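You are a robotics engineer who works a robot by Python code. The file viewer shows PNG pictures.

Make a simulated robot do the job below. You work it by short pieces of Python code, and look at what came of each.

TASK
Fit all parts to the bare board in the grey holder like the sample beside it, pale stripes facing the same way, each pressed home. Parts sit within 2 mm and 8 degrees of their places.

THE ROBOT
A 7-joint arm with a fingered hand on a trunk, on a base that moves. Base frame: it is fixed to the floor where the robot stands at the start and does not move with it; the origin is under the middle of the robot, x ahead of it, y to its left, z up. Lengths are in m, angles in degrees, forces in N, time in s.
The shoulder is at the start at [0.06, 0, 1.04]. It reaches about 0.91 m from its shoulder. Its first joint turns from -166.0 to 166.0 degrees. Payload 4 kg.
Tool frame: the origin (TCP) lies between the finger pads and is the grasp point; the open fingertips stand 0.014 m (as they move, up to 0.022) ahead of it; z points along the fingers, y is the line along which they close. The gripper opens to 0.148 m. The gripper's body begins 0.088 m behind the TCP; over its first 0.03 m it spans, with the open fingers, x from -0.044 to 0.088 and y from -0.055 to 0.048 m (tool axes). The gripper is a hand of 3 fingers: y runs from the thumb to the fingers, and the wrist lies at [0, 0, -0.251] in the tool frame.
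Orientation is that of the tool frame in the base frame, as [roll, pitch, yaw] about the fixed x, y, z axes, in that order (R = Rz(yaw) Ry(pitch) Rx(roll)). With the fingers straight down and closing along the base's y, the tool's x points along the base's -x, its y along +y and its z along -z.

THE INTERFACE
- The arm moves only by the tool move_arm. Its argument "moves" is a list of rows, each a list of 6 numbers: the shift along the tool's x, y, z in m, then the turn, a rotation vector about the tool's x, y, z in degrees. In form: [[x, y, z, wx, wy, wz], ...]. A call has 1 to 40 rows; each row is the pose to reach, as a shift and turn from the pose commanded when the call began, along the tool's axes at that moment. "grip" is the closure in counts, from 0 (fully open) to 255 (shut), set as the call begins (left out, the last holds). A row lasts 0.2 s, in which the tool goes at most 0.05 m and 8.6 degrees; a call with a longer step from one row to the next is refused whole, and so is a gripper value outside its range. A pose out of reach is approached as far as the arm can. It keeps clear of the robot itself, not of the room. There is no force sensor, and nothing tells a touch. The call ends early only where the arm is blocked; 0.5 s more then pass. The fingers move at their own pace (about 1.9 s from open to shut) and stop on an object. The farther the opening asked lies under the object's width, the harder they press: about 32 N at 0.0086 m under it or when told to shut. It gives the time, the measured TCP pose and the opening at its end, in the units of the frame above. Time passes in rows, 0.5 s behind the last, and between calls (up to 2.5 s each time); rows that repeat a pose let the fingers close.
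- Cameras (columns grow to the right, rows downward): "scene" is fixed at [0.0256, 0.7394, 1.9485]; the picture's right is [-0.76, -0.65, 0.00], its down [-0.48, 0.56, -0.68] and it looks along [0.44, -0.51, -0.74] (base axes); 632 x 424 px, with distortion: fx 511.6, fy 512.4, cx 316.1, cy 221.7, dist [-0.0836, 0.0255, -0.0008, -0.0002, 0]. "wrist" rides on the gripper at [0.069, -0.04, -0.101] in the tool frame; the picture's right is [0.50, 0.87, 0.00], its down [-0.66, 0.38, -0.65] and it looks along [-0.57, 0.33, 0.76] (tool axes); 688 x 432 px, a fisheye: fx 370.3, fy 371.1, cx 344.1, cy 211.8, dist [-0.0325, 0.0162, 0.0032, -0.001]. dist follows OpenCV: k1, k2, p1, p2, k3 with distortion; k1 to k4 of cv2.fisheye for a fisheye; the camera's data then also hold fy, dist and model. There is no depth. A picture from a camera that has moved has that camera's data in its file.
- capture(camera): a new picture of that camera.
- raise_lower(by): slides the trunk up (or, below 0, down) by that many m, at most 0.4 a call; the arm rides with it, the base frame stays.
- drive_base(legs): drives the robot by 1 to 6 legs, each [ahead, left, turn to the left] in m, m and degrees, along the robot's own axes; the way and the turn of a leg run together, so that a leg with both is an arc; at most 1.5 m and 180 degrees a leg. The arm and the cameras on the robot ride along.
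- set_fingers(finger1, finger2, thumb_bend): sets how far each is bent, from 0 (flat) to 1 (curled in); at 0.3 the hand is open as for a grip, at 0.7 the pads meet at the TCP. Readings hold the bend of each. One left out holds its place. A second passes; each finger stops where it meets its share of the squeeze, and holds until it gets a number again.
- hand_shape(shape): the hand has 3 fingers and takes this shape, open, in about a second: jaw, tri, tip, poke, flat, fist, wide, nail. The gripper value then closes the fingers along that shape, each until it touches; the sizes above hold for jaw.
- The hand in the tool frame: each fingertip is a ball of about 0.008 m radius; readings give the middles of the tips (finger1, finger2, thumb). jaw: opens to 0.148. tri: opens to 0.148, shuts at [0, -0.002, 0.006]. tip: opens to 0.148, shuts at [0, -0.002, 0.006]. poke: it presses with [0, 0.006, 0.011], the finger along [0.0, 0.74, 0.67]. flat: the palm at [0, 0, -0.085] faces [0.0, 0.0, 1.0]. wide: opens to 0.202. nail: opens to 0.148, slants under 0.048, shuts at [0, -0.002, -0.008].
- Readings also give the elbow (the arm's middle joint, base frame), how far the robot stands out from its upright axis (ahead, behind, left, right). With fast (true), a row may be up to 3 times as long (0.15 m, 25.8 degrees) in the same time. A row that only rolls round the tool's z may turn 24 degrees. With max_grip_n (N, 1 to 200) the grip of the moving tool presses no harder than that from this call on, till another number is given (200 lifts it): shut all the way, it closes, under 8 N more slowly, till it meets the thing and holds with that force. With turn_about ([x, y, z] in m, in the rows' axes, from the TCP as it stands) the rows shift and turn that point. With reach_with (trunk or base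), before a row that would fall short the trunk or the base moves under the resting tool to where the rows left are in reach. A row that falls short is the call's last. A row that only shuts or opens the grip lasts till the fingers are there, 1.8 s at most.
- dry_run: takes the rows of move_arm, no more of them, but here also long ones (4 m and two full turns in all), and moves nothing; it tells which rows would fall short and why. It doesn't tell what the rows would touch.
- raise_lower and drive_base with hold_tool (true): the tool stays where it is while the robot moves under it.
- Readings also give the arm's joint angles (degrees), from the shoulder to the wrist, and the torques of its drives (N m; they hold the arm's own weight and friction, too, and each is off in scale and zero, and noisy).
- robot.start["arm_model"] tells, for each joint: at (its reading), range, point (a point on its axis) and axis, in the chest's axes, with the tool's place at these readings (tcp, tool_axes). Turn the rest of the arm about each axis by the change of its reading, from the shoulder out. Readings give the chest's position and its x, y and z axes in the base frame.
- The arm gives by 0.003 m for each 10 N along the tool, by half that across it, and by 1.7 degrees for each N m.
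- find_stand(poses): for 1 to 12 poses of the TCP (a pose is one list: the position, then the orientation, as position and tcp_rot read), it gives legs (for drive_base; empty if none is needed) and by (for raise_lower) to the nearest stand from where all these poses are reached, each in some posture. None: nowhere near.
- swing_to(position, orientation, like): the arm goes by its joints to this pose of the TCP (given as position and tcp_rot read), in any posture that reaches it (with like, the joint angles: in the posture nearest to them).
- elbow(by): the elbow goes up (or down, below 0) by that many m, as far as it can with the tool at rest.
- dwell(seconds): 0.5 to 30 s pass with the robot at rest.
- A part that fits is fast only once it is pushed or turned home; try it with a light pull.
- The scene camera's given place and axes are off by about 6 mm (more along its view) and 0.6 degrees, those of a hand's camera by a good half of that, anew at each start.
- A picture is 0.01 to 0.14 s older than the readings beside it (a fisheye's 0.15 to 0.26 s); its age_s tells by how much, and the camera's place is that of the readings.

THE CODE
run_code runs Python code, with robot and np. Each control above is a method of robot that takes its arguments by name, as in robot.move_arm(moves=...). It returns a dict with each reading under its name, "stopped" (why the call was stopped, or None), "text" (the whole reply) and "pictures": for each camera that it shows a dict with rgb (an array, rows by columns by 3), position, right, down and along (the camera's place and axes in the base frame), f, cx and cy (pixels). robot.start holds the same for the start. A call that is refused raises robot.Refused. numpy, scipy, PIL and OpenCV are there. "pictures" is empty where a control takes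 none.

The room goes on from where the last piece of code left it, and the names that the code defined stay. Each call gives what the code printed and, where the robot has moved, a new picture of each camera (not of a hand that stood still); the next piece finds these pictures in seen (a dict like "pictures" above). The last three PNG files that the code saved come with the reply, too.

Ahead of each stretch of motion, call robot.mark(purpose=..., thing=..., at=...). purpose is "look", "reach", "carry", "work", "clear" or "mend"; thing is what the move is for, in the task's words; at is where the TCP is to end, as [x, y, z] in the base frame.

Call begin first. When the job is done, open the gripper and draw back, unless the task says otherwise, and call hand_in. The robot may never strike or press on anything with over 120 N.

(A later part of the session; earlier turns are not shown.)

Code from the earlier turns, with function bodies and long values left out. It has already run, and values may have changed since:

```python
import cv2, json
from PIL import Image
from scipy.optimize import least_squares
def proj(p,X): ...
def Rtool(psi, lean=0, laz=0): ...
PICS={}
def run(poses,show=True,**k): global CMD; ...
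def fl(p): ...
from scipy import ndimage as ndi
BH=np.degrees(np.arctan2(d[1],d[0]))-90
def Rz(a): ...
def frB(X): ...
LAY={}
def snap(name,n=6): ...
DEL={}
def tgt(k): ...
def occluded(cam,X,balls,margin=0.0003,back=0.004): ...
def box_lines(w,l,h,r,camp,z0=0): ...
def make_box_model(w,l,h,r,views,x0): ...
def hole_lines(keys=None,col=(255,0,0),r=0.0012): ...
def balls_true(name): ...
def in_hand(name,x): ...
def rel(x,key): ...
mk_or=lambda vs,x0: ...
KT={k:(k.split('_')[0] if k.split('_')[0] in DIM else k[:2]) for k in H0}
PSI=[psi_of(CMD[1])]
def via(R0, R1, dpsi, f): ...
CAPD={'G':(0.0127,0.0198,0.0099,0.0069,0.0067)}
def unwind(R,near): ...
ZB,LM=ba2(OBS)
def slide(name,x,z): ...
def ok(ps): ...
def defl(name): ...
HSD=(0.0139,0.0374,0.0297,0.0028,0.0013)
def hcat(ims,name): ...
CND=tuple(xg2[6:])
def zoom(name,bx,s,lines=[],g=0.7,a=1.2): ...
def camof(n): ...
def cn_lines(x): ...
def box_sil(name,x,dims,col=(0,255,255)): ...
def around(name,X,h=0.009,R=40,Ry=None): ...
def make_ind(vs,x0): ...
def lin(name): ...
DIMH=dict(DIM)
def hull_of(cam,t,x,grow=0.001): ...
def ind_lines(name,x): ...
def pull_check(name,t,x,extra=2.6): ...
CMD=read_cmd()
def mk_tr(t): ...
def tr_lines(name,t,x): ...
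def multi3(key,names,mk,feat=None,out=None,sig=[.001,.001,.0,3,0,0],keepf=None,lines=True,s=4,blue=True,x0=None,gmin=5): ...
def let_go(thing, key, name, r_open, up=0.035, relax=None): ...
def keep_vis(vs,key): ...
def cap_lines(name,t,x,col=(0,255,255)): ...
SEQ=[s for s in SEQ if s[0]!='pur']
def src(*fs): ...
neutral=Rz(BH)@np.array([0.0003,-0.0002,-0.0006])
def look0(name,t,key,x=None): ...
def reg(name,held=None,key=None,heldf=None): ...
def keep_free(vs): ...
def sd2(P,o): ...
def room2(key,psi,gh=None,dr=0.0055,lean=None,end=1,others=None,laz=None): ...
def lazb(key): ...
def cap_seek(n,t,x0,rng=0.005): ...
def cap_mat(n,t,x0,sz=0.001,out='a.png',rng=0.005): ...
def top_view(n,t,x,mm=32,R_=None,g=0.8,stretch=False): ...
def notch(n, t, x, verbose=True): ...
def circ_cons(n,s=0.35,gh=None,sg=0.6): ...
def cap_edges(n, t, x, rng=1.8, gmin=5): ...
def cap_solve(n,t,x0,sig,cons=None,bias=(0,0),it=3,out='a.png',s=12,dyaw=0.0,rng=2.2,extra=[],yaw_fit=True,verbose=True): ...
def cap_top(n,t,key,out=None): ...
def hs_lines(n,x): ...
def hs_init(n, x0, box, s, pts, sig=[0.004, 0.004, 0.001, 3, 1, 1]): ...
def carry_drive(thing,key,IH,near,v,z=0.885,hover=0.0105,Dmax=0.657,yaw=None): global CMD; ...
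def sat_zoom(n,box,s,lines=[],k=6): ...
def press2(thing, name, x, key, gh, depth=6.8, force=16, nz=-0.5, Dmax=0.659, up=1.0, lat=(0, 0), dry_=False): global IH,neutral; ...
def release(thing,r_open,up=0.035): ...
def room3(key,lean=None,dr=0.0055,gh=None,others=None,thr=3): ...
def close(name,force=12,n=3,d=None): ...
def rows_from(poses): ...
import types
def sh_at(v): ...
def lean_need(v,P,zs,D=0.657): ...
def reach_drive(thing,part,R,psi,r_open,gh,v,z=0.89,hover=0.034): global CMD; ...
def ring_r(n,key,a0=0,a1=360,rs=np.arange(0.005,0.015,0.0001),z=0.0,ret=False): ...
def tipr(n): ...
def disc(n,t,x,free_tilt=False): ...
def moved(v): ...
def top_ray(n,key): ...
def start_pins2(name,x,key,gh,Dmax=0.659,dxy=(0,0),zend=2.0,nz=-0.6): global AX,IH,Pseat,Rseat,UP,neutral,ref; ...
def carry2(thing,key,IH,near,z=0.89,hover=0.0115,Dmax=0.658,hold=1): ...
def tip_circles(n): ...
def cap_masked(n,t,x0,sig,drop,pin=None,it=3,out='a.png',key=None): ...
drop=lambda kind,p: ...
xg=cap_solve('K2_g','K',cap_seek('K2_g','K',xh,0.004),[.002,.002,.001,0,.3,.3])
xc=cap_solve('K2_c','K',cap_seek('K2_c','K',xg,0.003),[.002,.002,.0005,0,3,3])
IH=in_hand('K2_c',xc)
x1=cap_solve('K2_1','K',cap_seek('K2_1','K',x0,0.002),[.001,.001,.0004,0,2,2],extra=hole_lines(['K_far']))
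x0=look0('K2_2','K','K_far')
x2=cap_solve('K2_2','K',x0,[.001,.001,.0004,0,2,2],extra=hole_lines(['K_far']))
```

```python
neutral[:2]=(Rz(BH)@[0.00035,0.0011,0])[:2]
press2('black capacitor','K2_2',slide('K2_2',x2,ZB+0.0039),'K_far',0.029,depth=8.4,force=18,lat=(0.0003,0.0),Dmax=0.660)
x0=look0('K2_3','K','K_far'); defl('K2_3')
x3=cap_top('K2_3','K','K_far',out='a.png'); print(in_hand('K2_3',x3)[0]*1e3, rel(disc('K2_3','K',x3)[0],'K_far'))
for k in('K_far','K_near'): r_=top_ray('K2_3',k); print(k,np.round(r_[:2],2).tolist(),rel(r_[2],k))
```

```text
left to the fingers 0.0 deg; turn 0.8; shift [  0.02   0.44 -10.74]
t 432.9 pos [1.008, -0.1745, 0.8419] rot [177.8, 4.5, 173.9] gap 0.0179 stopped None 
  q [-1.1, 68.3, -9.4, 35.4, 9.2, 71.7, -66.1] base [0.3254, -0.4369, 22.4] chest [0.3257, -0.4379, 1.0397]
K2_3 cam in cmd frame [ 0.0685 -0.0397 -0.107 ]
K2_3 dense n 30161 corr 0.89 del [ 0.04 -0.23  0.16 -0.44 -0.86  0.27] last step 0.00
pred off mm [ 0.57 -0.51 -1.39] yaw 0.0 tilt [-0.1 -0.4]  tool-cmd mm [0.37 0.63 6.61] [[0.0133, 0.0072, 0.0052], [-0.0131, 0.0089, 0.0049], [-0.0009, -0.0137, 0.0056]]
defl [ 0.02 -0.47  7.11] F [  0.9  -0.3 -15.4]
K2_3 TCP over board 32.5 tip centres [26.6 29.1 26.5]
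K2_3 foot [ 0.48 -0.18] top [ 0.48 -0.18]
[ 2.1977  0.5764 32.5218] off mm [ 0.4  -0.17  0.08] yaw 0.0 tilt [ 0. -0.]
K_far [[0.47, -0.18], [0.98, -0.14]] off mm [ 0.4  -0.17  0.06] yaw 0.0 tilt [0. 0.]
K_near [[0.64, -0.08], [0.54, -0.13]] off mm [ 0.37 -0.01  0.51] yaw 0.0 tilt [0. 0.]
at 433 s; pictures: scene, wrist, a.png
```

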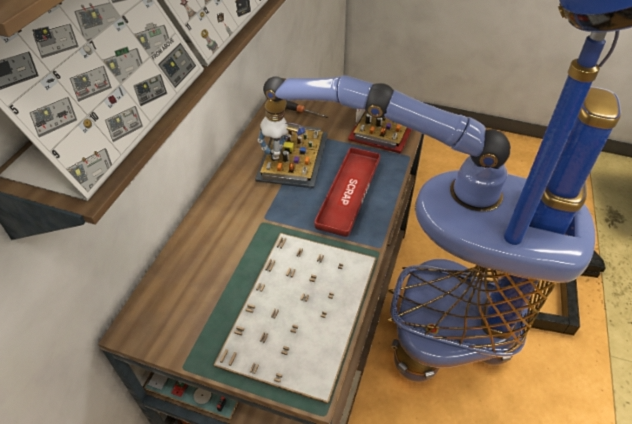

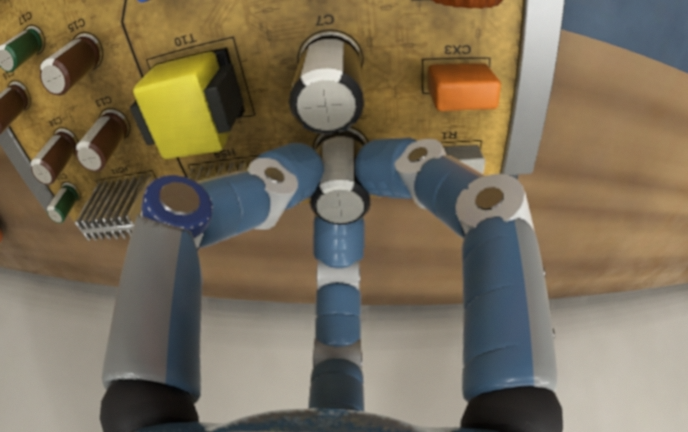

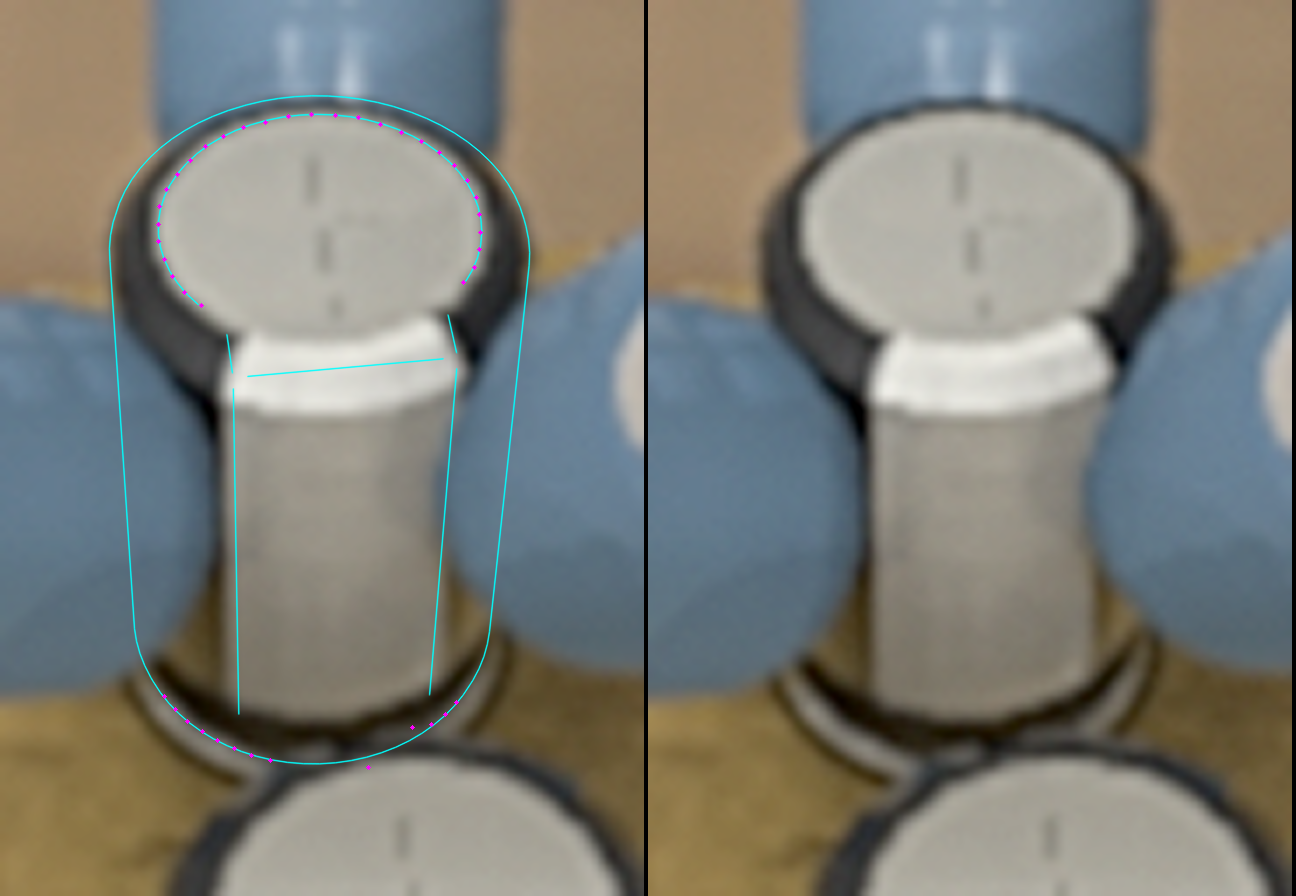

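```python
xs=np.r_[tgt('K_far'),BH,0,0]
rose,n=pull_check('K2_3','K',xs,extra=2.3)
xu=cap_top(n,'K','K_far',out='a.png')
for k in('K_far','K_near'): r_=top_ray(n,k); print(k,np.round(r_[:2],2).tolist(),rel(r_[2],k))
```

```text
K2_3u cam in cmd frame [ 0.0686 -0.0389 -0.0983]
K2_3u dense n 30605 corr 0.89 del [-0.4  -0.07 -0.69  0.7   0.11 -1.45] last step 0.00
rose 0.87
defl [ 0.04 -0.19 -1.43] F [-0.4 -0.4 -0.3]
K2_3u TCP over board 33.4 tip centres [27.5 28.5 27.4]
K2_3u foot [ 0.64 -0.16] top [ 0.42 -0.17]
K_far [[0.43, -0.17], [0.96, -0.14]] off mm [ 0.33 -0.15  0.1 ] yaw 0.0 tilt [0. 0.]
K_near [[0.58, -0.08], [0.53, -0.13]] off mm [0.25 0.   0.63] yaw 0.0 tilt [0. 0.]
at 434 s; pictures: scene, wrist, a.png
```

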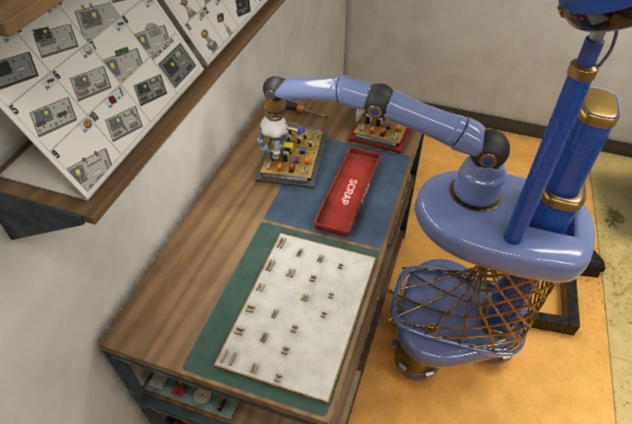

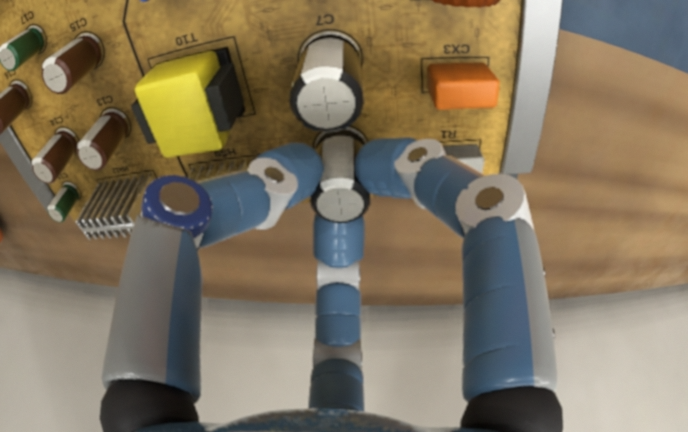

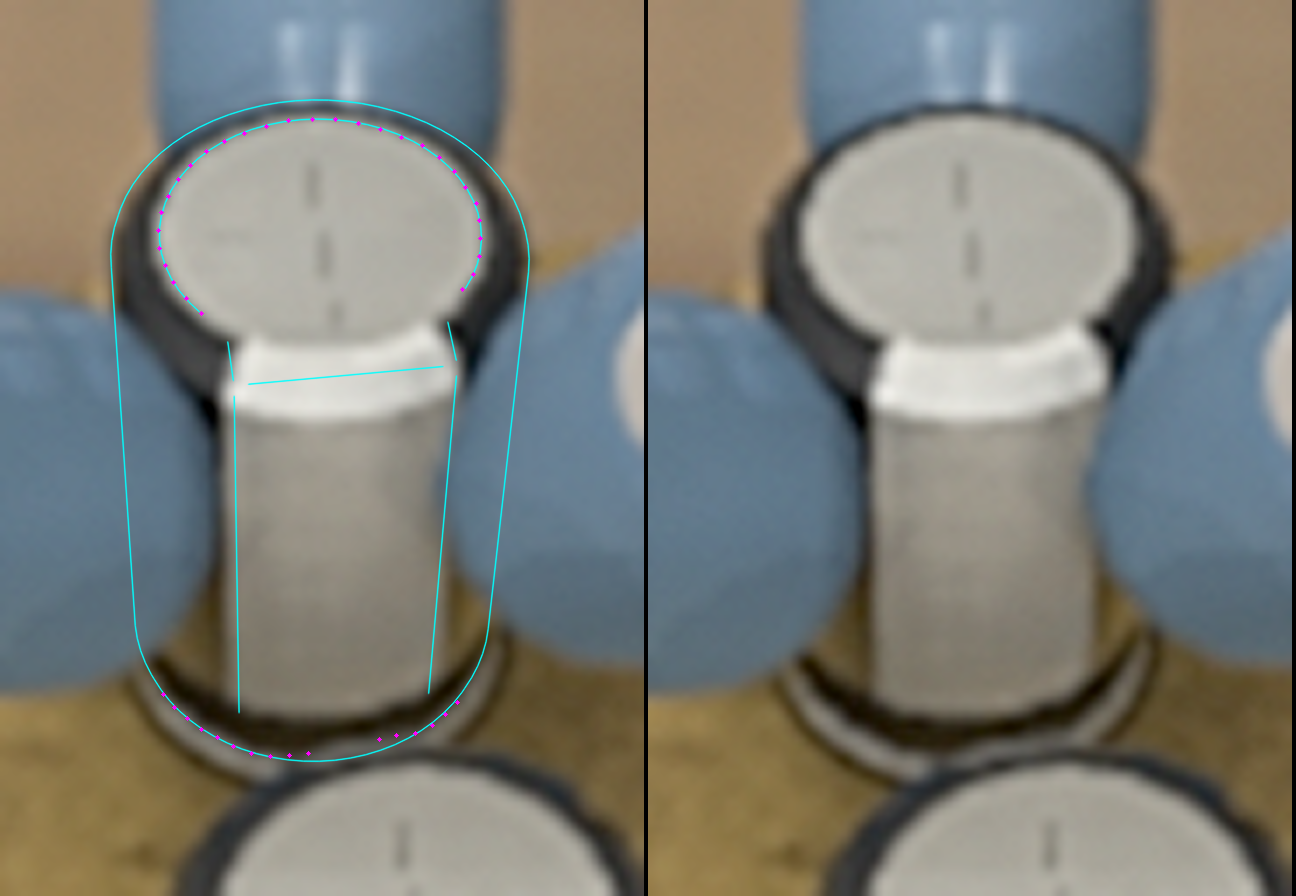

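```python
m=let_go('black capacitor','K_far','K2_3',0.022,up=0.04,relax=n)
cap_top(m,'K','K_far',out='a.png')
for k in('K_far','K_near'): r_=top_ray(m,k); print(k,np.round(r_[:2],2).tolist(),rel(r_[2],k)); cap_top(m,'K',k)
def ring_c(n,key,r0,a0,a1):
    # centre of the printed ring from its visible arc
    G_=lin(n).mean(2); an=np.radians(np.arange(a0,a1,5.0)); rs=np.arange(r0-0.0007,r0+0.00071,0.00005); o=[]
    for a in an:
        v=0
        for da in(-0.03,0,0.03):
            q=proj(camof(n),frB(np.c_[LAY[key][0]+rs*np.cos(a+da),LAY[key][1]+rs*np.sin(a+da),0*rs])); v=v+ndi.map_coordinates(G_,q.T[::-1],order=3)
        o.append(rs[np.argmin(v)])
    o=np.array(o)*1e3; s=least_squares(lambda v:v[0]*np.cos(an)+v[1]*np.sin(an)+v[2]-o,[0,0,r0*1e3],loss='soft_l1',f_scale=0.15); return s.x.round(2)
for n_,k in [('hs1_r','K_far'),('hs1_r','K_near'),('pur2_r','K_near'),('B1_r','K_far'),('or2_r','K_near'),('or2_r','K_far')]: print(n_,k,ring_c(n_,k,0.01185,0,360))
```

```text
t 436.7 pos [1.0085, -0.1743, 0.8813] rot [178.0, 4.3, 174.0] gap 0.0276 stopped None 
  q [-0.8, 66.9, -9.3, 31.0, 8.8, 77.6, -65.6] base [0.3254, -0.4369, 22.4] chest [0.3269, -0.4382, 1.0402]
K2_r cam in cmd frame [ 0.0679 -0.0399 -0.1007]
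K2_r dense n 35136 corr 0.88 del [ 1.24 -2.97  0.99 -1.87 -0.99  0.66] last step 0.00
K2_r foot [ 0.43 -0.21] top [ 0.32 -0.19]
K_far [[0.36, -0.19], [0.7, -0.1]] off mm [ 0.81 -0.26 -0.65] yaw 0.0 tilt [0. 0.]
K2_r foot [ 0.43 -0.21] top [ 0.32 -0.19]
K_near [[0.51, -0.05], [0.39, -0.09]] off mm [ 0.48 -0.04  0.1 ] yaw 0.0 tilt [0. 0.]
K2_r foot [ 0.37 -0.17] top [ 0.53 -0.05]
hs1_r K_far [-0.03 -0.45 11.52]
hs1_r K_near [-0.1  -0.45 11.57]
pur2_r K_near [-0.14 -0.1  11.89]
B1_r K_far [-0.19 -0.1  11.93]
or2_r K_near [-0.31  0.19 11.73]
or2_r K_far [-0.15 -0.32 11.95]
at 437 s; pictures: scene, wrist, a.png
```

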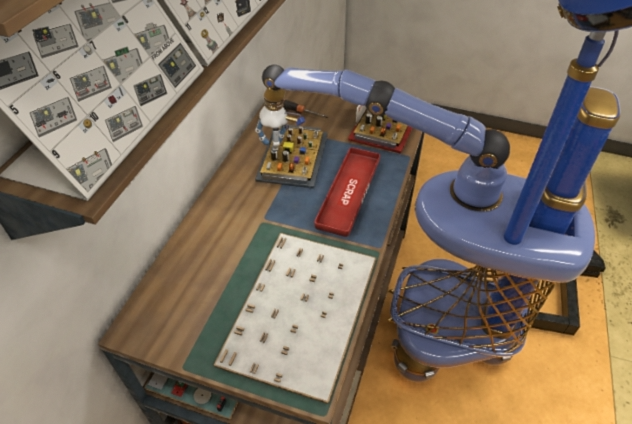

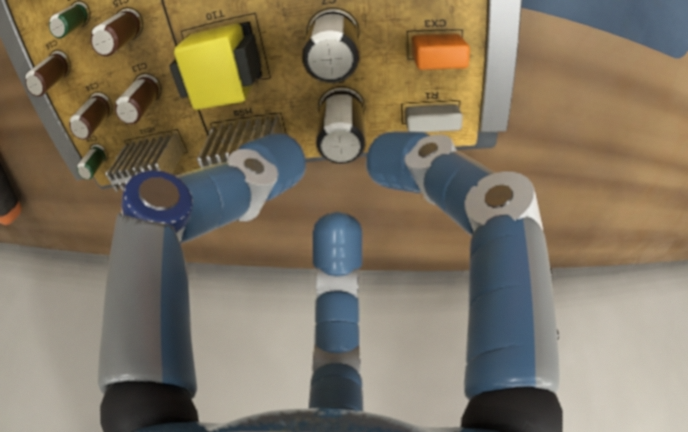

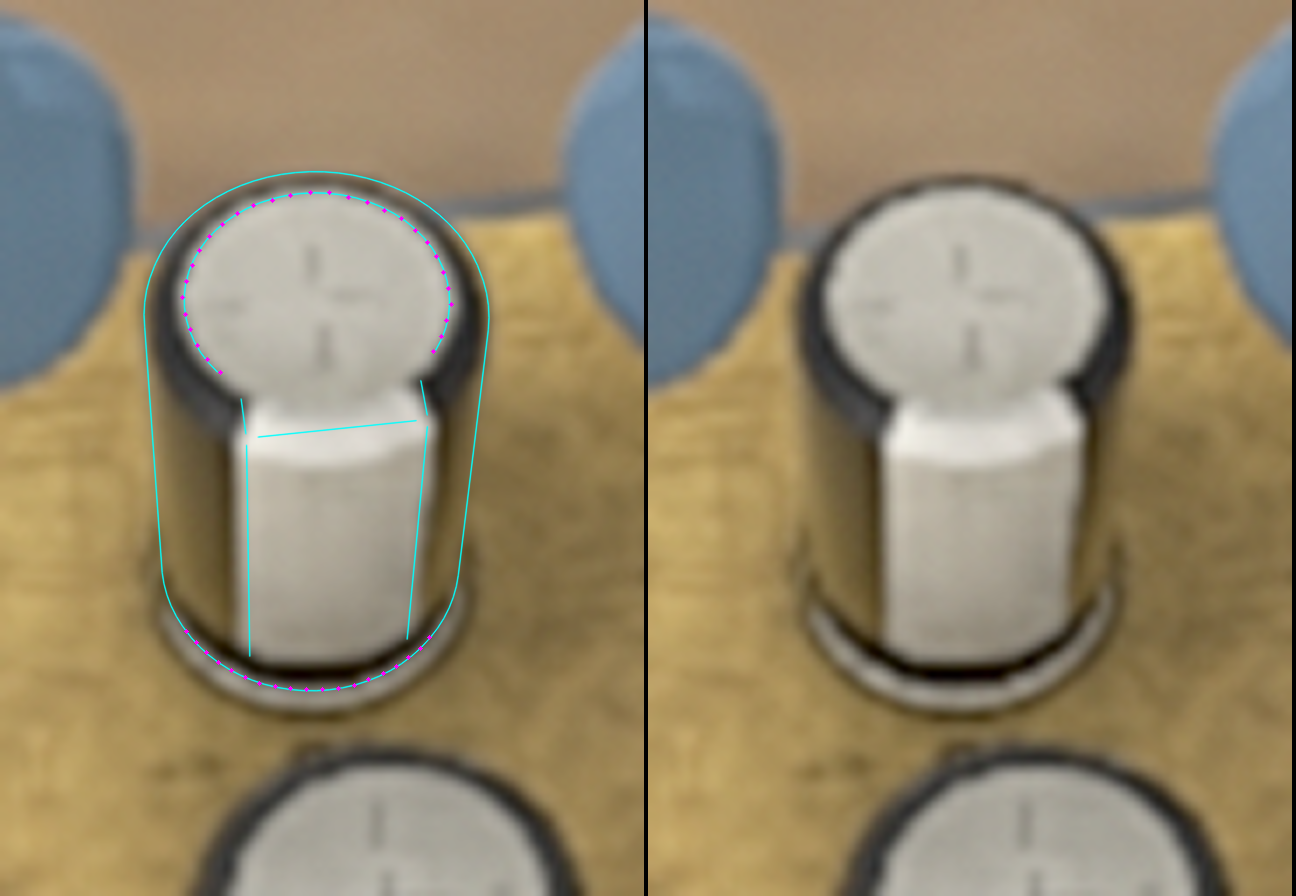

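```python
P=(tgt('K_far')+tgt('K_near'))/2; P[2]=0.897
R=Rtool(BH-135,2.5,21); psi=unwind(R,-104); P0,R0=CMD[0].copy(),CMD[1].copy(); dpsi=psi-PSI[0]
fs=[0.04,0.10,0.18,0.26,0.34,0.42,0.50,0.58,0.66,0.74,0.82,0.89,0.95,0.985,1.0]
ps=[(P0+(P-P0)*[f,f,min(1,2.2*f)],via(R0,R,dpsi,f)) for f in fs]; ok(ps)
robot.mark(purpose='look',thing='fitted capacitors',at=fl(P)); run(ps,grip=0); PSI[0]=psi
snap('fin_r'); reg('fin_r',None,'K_far')
for k in('K_far','K_near'): r_=top_ray('fin_r',k); print(k,np.round(r_[:2],2).tolist(),rel(r_[2],k))
hcat([zoom('fin_r',around('fin_r',tgt(k),0.017,36,46),10,cap_lines('fin_r','K',np.r_[tgt(k),BH,0,0])) for k in('K_far','K_near')],'a.png')
```

```text
t 440.2 pos [0.9903, -0.1816, 0.8958] rot [177.8, -1.4, 76.2] gap 0.1475 stopped None 
  q [-5.2, 62.9, -21.8, 38.1, 19.8, 78.5, 28.3] base [0.3254, -0.4369, 22.4] chest [0.3266, -0.4381, 1.0403]
fin_r cam in cmd frame [ 0.0695 -0.0412 -0.1002]
fin_r dense n 68763 corr 0.84 del [ 0.3   1.27  1.09  4.86  2.82 -3.98] last step 0.00
K_far [[-0.06, -0.57], [0.01, -0.51]] off mm [-0.07 -0.13  0.86] yaw 0.0 tilt [0. 0.]
K_near [[0.08, -0.45], [-0.25, -0.5]] off mm [ 0.07 -0.46 -0.01] yaw 0.0 tilt [0. 0.]
at 440 s; pictures: scene, wrist, a.png
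```

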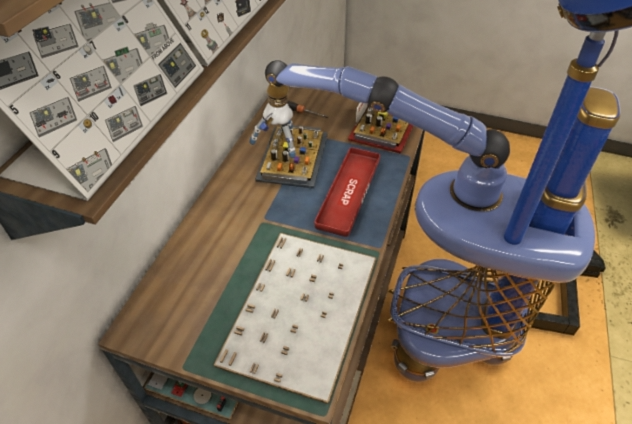

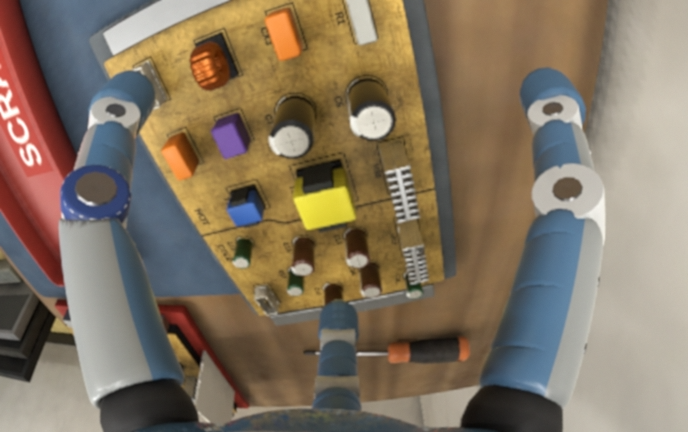

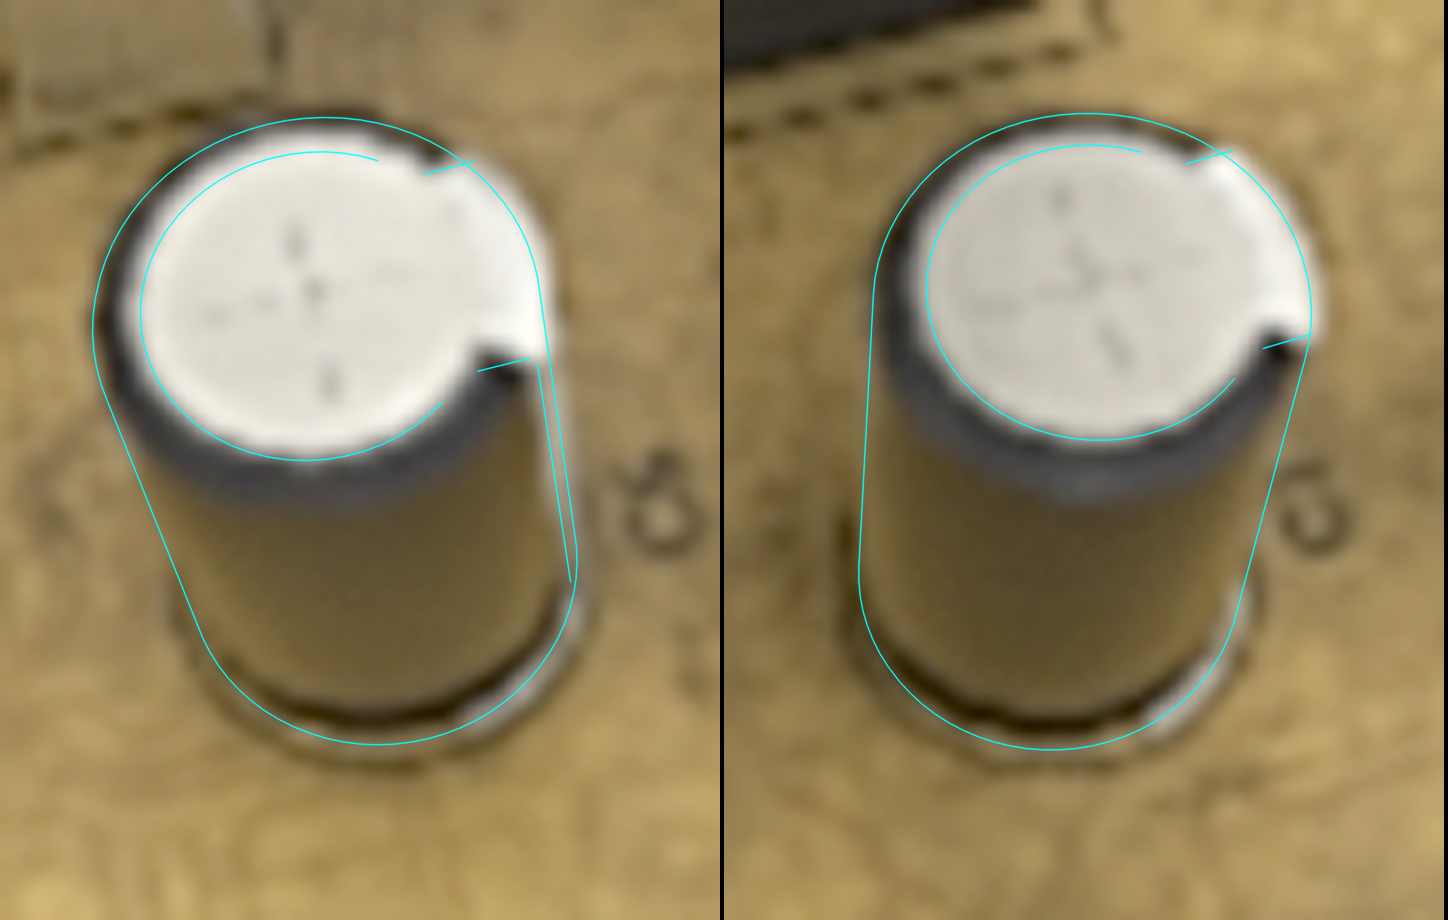

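```python
order=list(PICS); 
def visible(n,key,zt,rad):
    c=camof(n); an=np.linspace(0,2*np.pi,16,endpoint=False); X=tgt(key)+np.c_[rad*np.cos(an),rad*np.sin(an),np.full(16,zt)]; q=proj(c,X)
    if (q[:,0]<8).any() or (q[:,0]>680).any() or (q[:,1]<8).any() or (q[:,1]>380).any(): return False
    return not occluded(c,X,balls_true(n)+[0,0,0,0.002]).any()
RES={}
for key in ['G_near','G_mid','G_far','B_a','B_b','B_c','B_d','K_near','K_far']:
    pre=[a for a,b in SEQ if b==key][-1]; i0=order.index(pre+'_r'); rows=[]
    for n_ in order[i0:]:
        if n_ not in DEL or n_=='smp_r' or not np.any(DEL[n_]): continue
        if np.linalg.norm(camof(n_)['position']-tgt(key))>0.24 or not visible(n_,key,CAPD[key[0]][1],CAPD[key[0]][0]/2): continue
        try: o,dv,y=top_ray(n_,key)
        except Exception: continue
        if np.linalg.norm(dv)<1.5 and abs(y[2]-ZB)<0.006: rows.append((n_,o,dv))
    f=lambda v:np.concatenate([o-(v[:2]+v[2]*dv) for _,o,dv in rows]); s=least_squares(f,[0,0,0],loss='soft_l1',f_scale=0.15); sd=np.sqrt(np.diag(np.linalg.inv(s.jac.T@s.jac)))*max(0.08,np.median(abs(s.fun))*1.48)
    yaws=[notch(n_,key[0],np.r_[tgt(key)+Rz(BH)@[s.x[0]*1e-3,s.x[1]*1e-3,s.x[2]*1e-3],BH,0,0],verbose=False) for n_,_,_ in rows[-6:]]
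    print(key,len(rows),'views; x,y,dh',s.x.round(2),'sd',sd.round(2),'yaw %.1f'%np.median(yaws),'last',rows[-1][0],s.fun[-2:].round(2)); RES[key]=s.x
```

```text
G_near 43 views; x,y,dh [ 0.63 -0.07  0.42] sd [0.02 0.02 0.02] yaw -0.2 last B2_3u [-0.11 -0.09]
G_mid 20 views; x,y,dh [0.3  0.19 0.32] sd [0.02 0.02 0.02] yaw 1.9 last K2_r [ 0.12 -0.1 ]
G_far 22 views; x,y,dh [-0.2   0.03  0.62] sd [0.03 0.04 0.08] yaw -0.6 last B3_4u [0.01 0.01]
B_a 16 views; x,y,dh [ 0.45 -0.02  0.45] sd [0.02 0.02 0.03] yaw 1.4 last K2_r [ 0.01 -0.01]
B_b 15 views; x,y,dh [0.25 0.1  0.45] sd [0.02 0.03 0.04] yaw 0.6 last K2_r [-0.05  0.09]
B_c 7 views; x,y,dh [0.28 0.02 0.43] sd [0.03 0.05 0.06] yaw 1.2 last K2_r [0.05 0.01]
Traceback (most recent call last):
  File "code351", line 15, in <module>
    f=lambda v:np.concatenate([o-(v[:2]+v[2]*dv) for _,o,dv in rows]); s=least_squares(f,[0,0,0],loss='soft_l1',f_scale=0.15); sd=np.sqrt(np.diag(np.linalg.inv(s.jac.T@s.jac)))*max(0.08,np.median(abs(s.fun))*1.48)
                                                                                                                                                  ~~~~~~~~~~~~~^^^^^^^^^^^^^^^
numpy.linalg.LinAlgError: Singular matrix
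at 440 s; pictures: none, as the robot has not moved
```

```python
def tri(key,names):
    rows=[(n_,)+top_ray(n_,key)[:2] for n_ in names]
    f=lambda v:np.concatenate([o-(v[:2]+v[2]*dv) for _,o,dv in rows]); s=least_squares(f,[0,0,0],loss='soft_l1',f_scale=0.15)
    yaws=[notch(n_,key[0],np.r_[tgt(key)+Rz(BH)@(s.x*1e-3),BH,0,0],verbose=False) for n_ in names]
    print(key,'x,y,dh',s.x.round(2),'res',s.fun.round(2),'yaw',np.round(yaws,1))
tri('B_d',['B3_r','K2_r']); tri('B_c',['B3_r','K2_r','fin_r']); tri('K_near',['K2_3u','K2_r','fin_r']); tri('K_far',['K2_3u','K2_r','fin_r']); tri('K_near',['K1_r','B4_r','B2_r','K2_r','fin_r'])
print(KT); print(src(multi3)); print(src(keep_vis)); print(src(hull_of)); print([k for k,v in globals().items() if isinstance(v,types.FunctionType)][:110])
```

```text
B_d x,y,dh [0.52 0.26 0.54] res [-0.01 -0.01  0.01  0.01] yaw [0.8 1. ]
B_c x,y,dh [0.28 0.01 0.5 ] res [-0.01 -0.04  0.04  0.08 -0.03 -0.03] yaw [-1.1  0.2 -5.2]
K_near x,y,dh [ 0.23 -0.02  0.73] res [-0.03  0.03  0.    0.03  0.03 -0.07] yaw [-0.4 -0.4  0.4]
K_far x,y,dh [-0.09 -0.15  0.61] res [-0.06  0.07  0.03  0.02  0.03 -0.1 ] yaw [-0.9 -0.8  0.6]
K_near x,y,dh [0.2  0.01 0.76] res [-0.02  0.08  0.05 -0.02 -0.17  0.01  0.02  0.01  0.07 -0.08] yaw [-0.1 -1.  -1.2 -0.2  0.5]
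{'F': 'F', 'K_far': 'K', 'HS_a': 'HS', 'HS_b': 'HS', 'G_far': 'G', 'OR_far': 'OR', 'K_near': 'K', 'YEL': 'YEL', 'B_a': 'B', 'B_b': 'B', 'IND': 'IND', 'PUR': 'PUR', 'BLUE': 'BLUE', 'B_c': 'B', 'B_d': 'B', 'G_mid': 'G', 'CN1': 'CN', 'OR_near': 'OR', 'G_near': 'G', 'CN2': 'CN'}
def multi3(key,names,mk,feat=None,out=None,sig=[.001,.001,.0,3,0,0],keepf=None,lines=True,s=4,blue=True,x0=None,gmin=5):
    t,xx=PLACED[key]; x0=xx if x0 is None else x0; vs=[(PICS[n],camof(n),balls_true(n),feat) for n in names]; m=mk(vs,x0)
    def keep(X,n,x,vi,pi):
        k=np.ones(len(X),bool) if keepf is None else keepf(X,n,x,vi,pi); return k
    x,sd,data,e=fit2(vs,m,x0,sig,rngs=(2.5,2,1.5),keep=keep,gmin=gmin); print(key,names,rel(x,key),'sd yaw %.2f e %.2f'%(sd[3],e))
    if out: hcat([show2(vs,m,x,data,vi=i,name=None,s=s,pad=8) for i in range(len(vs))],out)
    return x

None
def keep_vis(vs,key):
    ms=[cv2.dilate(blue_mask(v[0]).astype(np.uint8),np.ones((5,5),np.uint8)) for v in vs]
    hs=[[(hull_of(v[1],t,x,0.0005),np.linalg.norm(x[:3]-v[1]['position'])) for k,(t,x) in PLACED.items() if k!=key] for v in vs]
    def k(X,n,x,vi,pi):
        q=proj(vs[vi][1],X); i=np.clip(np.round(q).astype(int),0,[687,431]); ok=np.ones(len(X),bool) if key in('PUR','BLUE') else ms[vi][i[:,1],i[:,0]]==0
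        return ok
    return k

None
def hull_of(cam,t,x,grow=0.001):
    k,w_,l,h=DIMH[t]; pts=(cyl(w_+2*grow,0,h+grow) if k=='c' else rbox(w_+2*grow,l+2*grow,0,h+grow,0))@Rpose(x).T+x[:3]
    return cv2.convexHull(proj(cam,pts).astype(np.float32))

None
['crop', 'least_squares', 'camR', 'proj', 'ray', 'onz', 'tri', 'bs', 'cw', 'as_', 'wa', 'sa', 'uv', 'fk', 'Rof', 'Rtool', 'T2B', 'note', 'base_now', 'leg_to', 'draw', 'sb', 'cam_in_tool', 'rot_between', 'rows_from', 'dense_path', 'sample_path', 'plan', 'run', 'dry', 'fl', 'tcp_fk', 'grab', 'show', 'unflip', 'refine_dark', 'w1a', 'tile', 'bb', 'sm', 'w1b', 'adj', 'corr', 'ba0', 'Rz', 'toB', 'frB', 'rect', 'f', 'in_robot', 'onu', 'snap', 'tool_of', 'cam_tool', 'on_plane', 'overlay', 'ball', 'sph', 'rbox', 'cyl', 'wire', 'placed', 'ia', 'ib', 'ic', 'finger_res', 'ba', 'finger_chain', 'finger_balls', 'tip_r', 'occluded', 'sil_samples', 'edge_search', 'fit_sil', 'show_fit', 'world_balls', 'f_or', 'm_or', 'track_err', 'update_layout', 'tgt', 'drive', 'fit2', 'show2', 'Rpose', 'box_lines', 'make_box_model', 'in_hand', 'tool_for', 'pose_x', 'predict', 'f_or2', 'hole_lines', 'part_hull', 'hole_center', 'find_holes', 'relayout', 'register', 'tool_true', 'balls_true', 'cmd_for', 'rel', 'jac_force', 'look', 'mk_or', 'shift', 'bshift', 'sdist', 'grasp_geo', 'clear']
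at 440 s; pictures: none, as the robot has not moved
```

```python
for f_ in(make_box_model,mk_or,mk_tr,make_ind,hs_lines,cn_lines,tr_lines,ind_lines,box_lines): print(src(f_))
print(DIMH); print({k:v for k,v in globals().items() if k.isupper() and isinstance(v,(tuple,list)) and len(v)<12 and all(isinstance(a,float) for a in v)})
i0=order.index('B1_1')
for key in ['OR_near','OR_far','F','PUR','BLUE','YEL','IND','HS_a','HS_b','CN1','CN2']:
    k,w_,l_,h_=DIMH[KT[key]]; print(key,[n_ for n_ in order[i0:] if n_ in DEL and n_!='smp_r' and np.any(DEL[n_]) and n_.endswith(('_r','_1')) and visible(n_,key,h_,l_/2) and visible(n_,key,0,l_/2)])
```

```text
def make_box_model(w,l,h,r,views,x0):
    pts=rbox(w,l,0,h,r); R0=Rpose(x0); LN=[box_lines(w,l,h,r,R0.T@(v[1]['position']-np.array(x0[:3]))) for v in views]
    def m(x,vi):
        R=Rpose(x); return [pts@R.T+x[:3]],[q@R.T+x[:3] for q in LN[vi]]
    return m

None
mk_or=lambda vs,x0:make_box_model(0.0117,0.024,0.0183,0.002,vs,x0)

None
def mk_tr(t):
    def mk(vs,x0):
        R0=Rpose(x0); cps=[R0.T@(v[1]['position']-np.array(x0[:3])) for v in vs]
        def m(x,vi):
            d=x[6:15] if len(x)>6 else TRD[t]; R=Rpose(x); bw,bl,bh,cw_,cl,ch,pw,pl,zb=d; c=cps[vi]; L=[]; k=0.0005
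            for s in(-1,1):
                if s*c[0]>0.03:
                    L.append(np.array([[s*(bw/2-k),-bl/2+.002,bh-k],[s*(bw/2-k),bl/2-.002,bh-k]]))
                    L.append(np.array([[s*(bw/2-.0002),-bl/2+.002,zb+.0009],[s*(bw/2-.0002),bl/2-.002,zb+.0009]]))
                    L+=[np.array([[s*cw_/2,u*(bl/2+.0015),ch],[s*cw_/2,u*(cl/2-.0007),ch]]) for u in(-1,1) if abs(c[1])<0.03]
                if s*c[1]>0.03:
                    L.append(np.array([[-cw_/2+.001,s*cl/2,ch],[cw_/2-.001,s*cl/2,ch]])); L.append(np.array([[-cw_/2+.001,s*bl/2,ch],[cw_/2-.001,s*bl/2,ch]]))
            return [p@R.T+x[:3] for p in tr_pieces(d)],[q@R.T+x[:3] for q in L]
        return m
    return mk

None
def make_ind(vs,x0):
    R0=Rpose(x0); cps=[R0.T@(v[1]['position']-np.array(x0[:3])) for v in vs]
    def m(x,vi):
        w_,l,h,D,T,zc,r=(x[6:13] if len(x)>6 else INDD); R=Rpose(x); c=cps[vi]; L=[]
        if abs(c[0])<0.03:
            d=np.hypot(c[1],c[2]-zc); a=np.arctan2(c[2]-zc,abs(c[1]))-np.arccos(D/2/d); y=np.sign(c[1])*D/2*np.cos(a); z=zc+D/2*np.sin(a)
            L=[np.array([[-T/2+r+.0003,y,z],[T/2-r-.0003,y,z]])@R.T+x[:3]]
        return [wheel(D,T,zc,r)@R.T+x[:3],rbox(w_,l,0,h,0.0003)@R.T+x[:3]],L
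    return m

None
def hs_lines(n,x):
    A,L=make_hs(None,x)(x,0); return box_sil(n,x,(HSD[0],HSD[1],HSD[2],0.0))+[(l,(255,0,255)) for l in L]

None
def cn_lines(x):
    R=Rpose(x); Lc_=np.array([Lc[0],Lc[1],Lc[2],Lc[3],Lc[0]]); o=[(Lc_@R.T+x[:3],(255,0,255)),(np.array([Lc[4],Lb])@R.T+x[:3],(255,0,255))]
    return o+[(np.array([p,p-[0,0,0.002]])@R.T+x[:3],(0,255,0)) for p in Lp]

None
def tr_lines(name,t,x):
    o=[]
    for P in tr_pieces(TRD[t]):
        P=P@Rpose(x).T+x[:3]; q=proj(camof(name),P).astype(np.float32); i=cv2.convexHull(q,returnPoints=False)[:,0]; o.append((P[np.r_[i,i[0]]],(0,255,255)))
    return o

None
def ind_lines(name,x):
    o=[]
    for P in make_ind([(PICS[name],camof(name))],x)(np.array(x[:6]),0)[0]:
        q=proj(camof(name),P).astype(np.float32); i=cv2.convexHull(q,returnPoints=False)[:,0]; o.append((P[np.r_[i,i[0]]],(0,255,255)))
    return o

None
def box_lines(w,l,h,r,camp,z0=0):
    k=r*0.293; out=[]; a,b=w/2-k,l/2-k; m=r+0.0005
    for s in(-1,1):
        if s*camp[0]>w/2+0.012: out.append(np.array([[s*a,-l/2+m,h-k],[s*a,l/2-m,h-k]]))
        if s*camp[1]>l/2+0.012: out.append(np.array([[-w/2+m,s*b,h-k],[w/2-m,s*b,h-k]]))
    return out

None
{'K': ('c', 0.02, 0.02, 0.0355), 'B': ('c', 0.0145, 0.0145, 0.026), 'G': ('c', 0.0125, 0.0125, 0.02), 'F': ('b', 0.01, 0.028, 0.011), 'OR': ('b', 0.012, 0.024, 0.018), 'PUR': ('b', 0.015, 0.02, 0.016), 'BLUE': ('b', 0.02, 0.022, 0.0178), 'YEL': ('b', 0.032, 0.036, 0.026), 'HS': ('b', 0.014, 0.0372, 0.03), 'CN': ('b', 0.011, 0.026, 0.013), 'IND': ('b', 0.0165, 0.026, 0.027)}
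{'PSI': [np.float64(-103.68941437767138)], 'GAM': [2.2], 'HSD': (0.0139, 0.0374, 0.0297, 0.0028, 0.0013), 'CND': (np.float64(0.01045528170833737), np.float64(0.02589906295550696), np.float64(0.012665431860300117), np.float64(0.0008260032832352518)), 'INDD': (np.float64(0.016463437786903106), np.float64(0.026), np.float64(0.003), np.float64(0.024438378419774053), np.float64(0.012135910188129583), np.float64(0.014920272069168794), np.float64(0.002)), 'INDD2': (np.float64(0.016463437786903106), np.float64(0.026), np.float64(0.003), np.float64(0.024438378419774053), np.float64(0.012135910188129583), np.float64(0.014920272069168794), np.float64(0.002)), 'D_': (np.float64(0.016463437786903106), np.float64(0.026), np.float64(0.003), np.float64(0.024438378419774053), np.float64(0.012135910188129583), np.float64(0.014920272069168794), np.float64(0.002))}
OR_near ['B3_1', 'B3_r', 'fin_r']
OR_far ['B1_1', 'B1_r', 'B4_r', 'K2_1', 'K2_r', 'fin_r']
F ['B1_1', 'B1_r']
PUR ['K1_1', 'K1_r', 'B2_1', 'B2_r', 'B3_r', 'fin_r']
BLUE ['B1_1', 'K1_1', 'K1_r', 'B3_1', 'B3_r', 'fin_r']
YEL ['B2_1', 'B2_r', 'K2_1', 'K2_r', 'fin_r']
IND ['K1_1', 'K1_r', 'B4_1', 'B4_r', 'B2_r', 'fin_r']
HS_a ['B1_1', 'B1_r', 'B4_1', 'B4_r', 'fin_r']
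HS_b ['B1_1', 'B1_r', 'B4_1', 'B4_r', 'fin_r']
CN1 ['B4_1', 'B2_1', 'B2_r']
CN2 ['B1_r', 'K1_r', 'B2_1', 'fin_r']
at 440 s; pictures: none, as the robot has not moved
```

```python
def lines_for(n,key):
    t=KT[key]; x=np.r_[tgt(key),BH,0,0]
    if t in('YEL','BLUE'): return tr_lines(n,t,x)
    if t=='IND': return ind_lines(n,x)
    d={'OR':(0.0117,0.024,0.0183,0.002),'F':(0.010,0.028,0.011,0.001),'PUR':(0.015,0.020,0.016,0.001),'HS':HSD[:3]+(0.0,),'CN':tuple(CND[:3])+(0.0,)}[t]
    return box_sil(n,x,d)
def tilex(n,key,W=310,H=310):
    L=lines_for(n,key); q=np.vstack([proj(camof(n),l[0]) for l in L]); c=(q.min(0)+q.max(0))/2; R=int(np.ptp(q,axis=0).max()/2+6); cx,cy=int(c[0]),int(c[1])
    bx=(max(cx-R,0),max(cy-R,0),min(cx+R,688),min(cy+R,432)); im=np.ascontiguousarray(zoom(n,bx,10,L)); f_=min(W/im.shape[1],H/im.shape[0]); im=cv2.resize(im,None,fx=f_,fy=f_,interpolation=cv2.INTER_AREA)
    im=np.ascontiguousarray(np.pad(im,((0,H+2-im.shape[0]),(0,W+2-im.shape[1]),(0,0)))); cv2.putText(im,key+' '+n,(4,14),0,0.45,(255,255,255),1); return im
V={'OR_near':['B3_r','fin_r'],'OR_far':['K2_r','fin_r'],'F':['K2_r','fin_r'],'PUR':['B2_r','fin_r'],'BLUE':['B3_r','fin_r'],'YEL':['K2_r','fin_r'],'IND':['B2_r','fin_r'],'HS_a':['B4_r','fin_r'],'HS_b':['B4_r','fin_r'],'CN1':['B2_r','fin_r'],'CN2':['B2_r','K1_r']}
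ks=list(V)
for nm,kk in(('a.png',ks[:6]),('b.png',ks[6:])):
    Image.fromarray(np.hstack([np.vstack([tilex(n_,k) for n_ in V[k]+['smp_r']]) for k in kk])).save(nm)
```

```text
at 440 s; pictures: a.png, b.png
```

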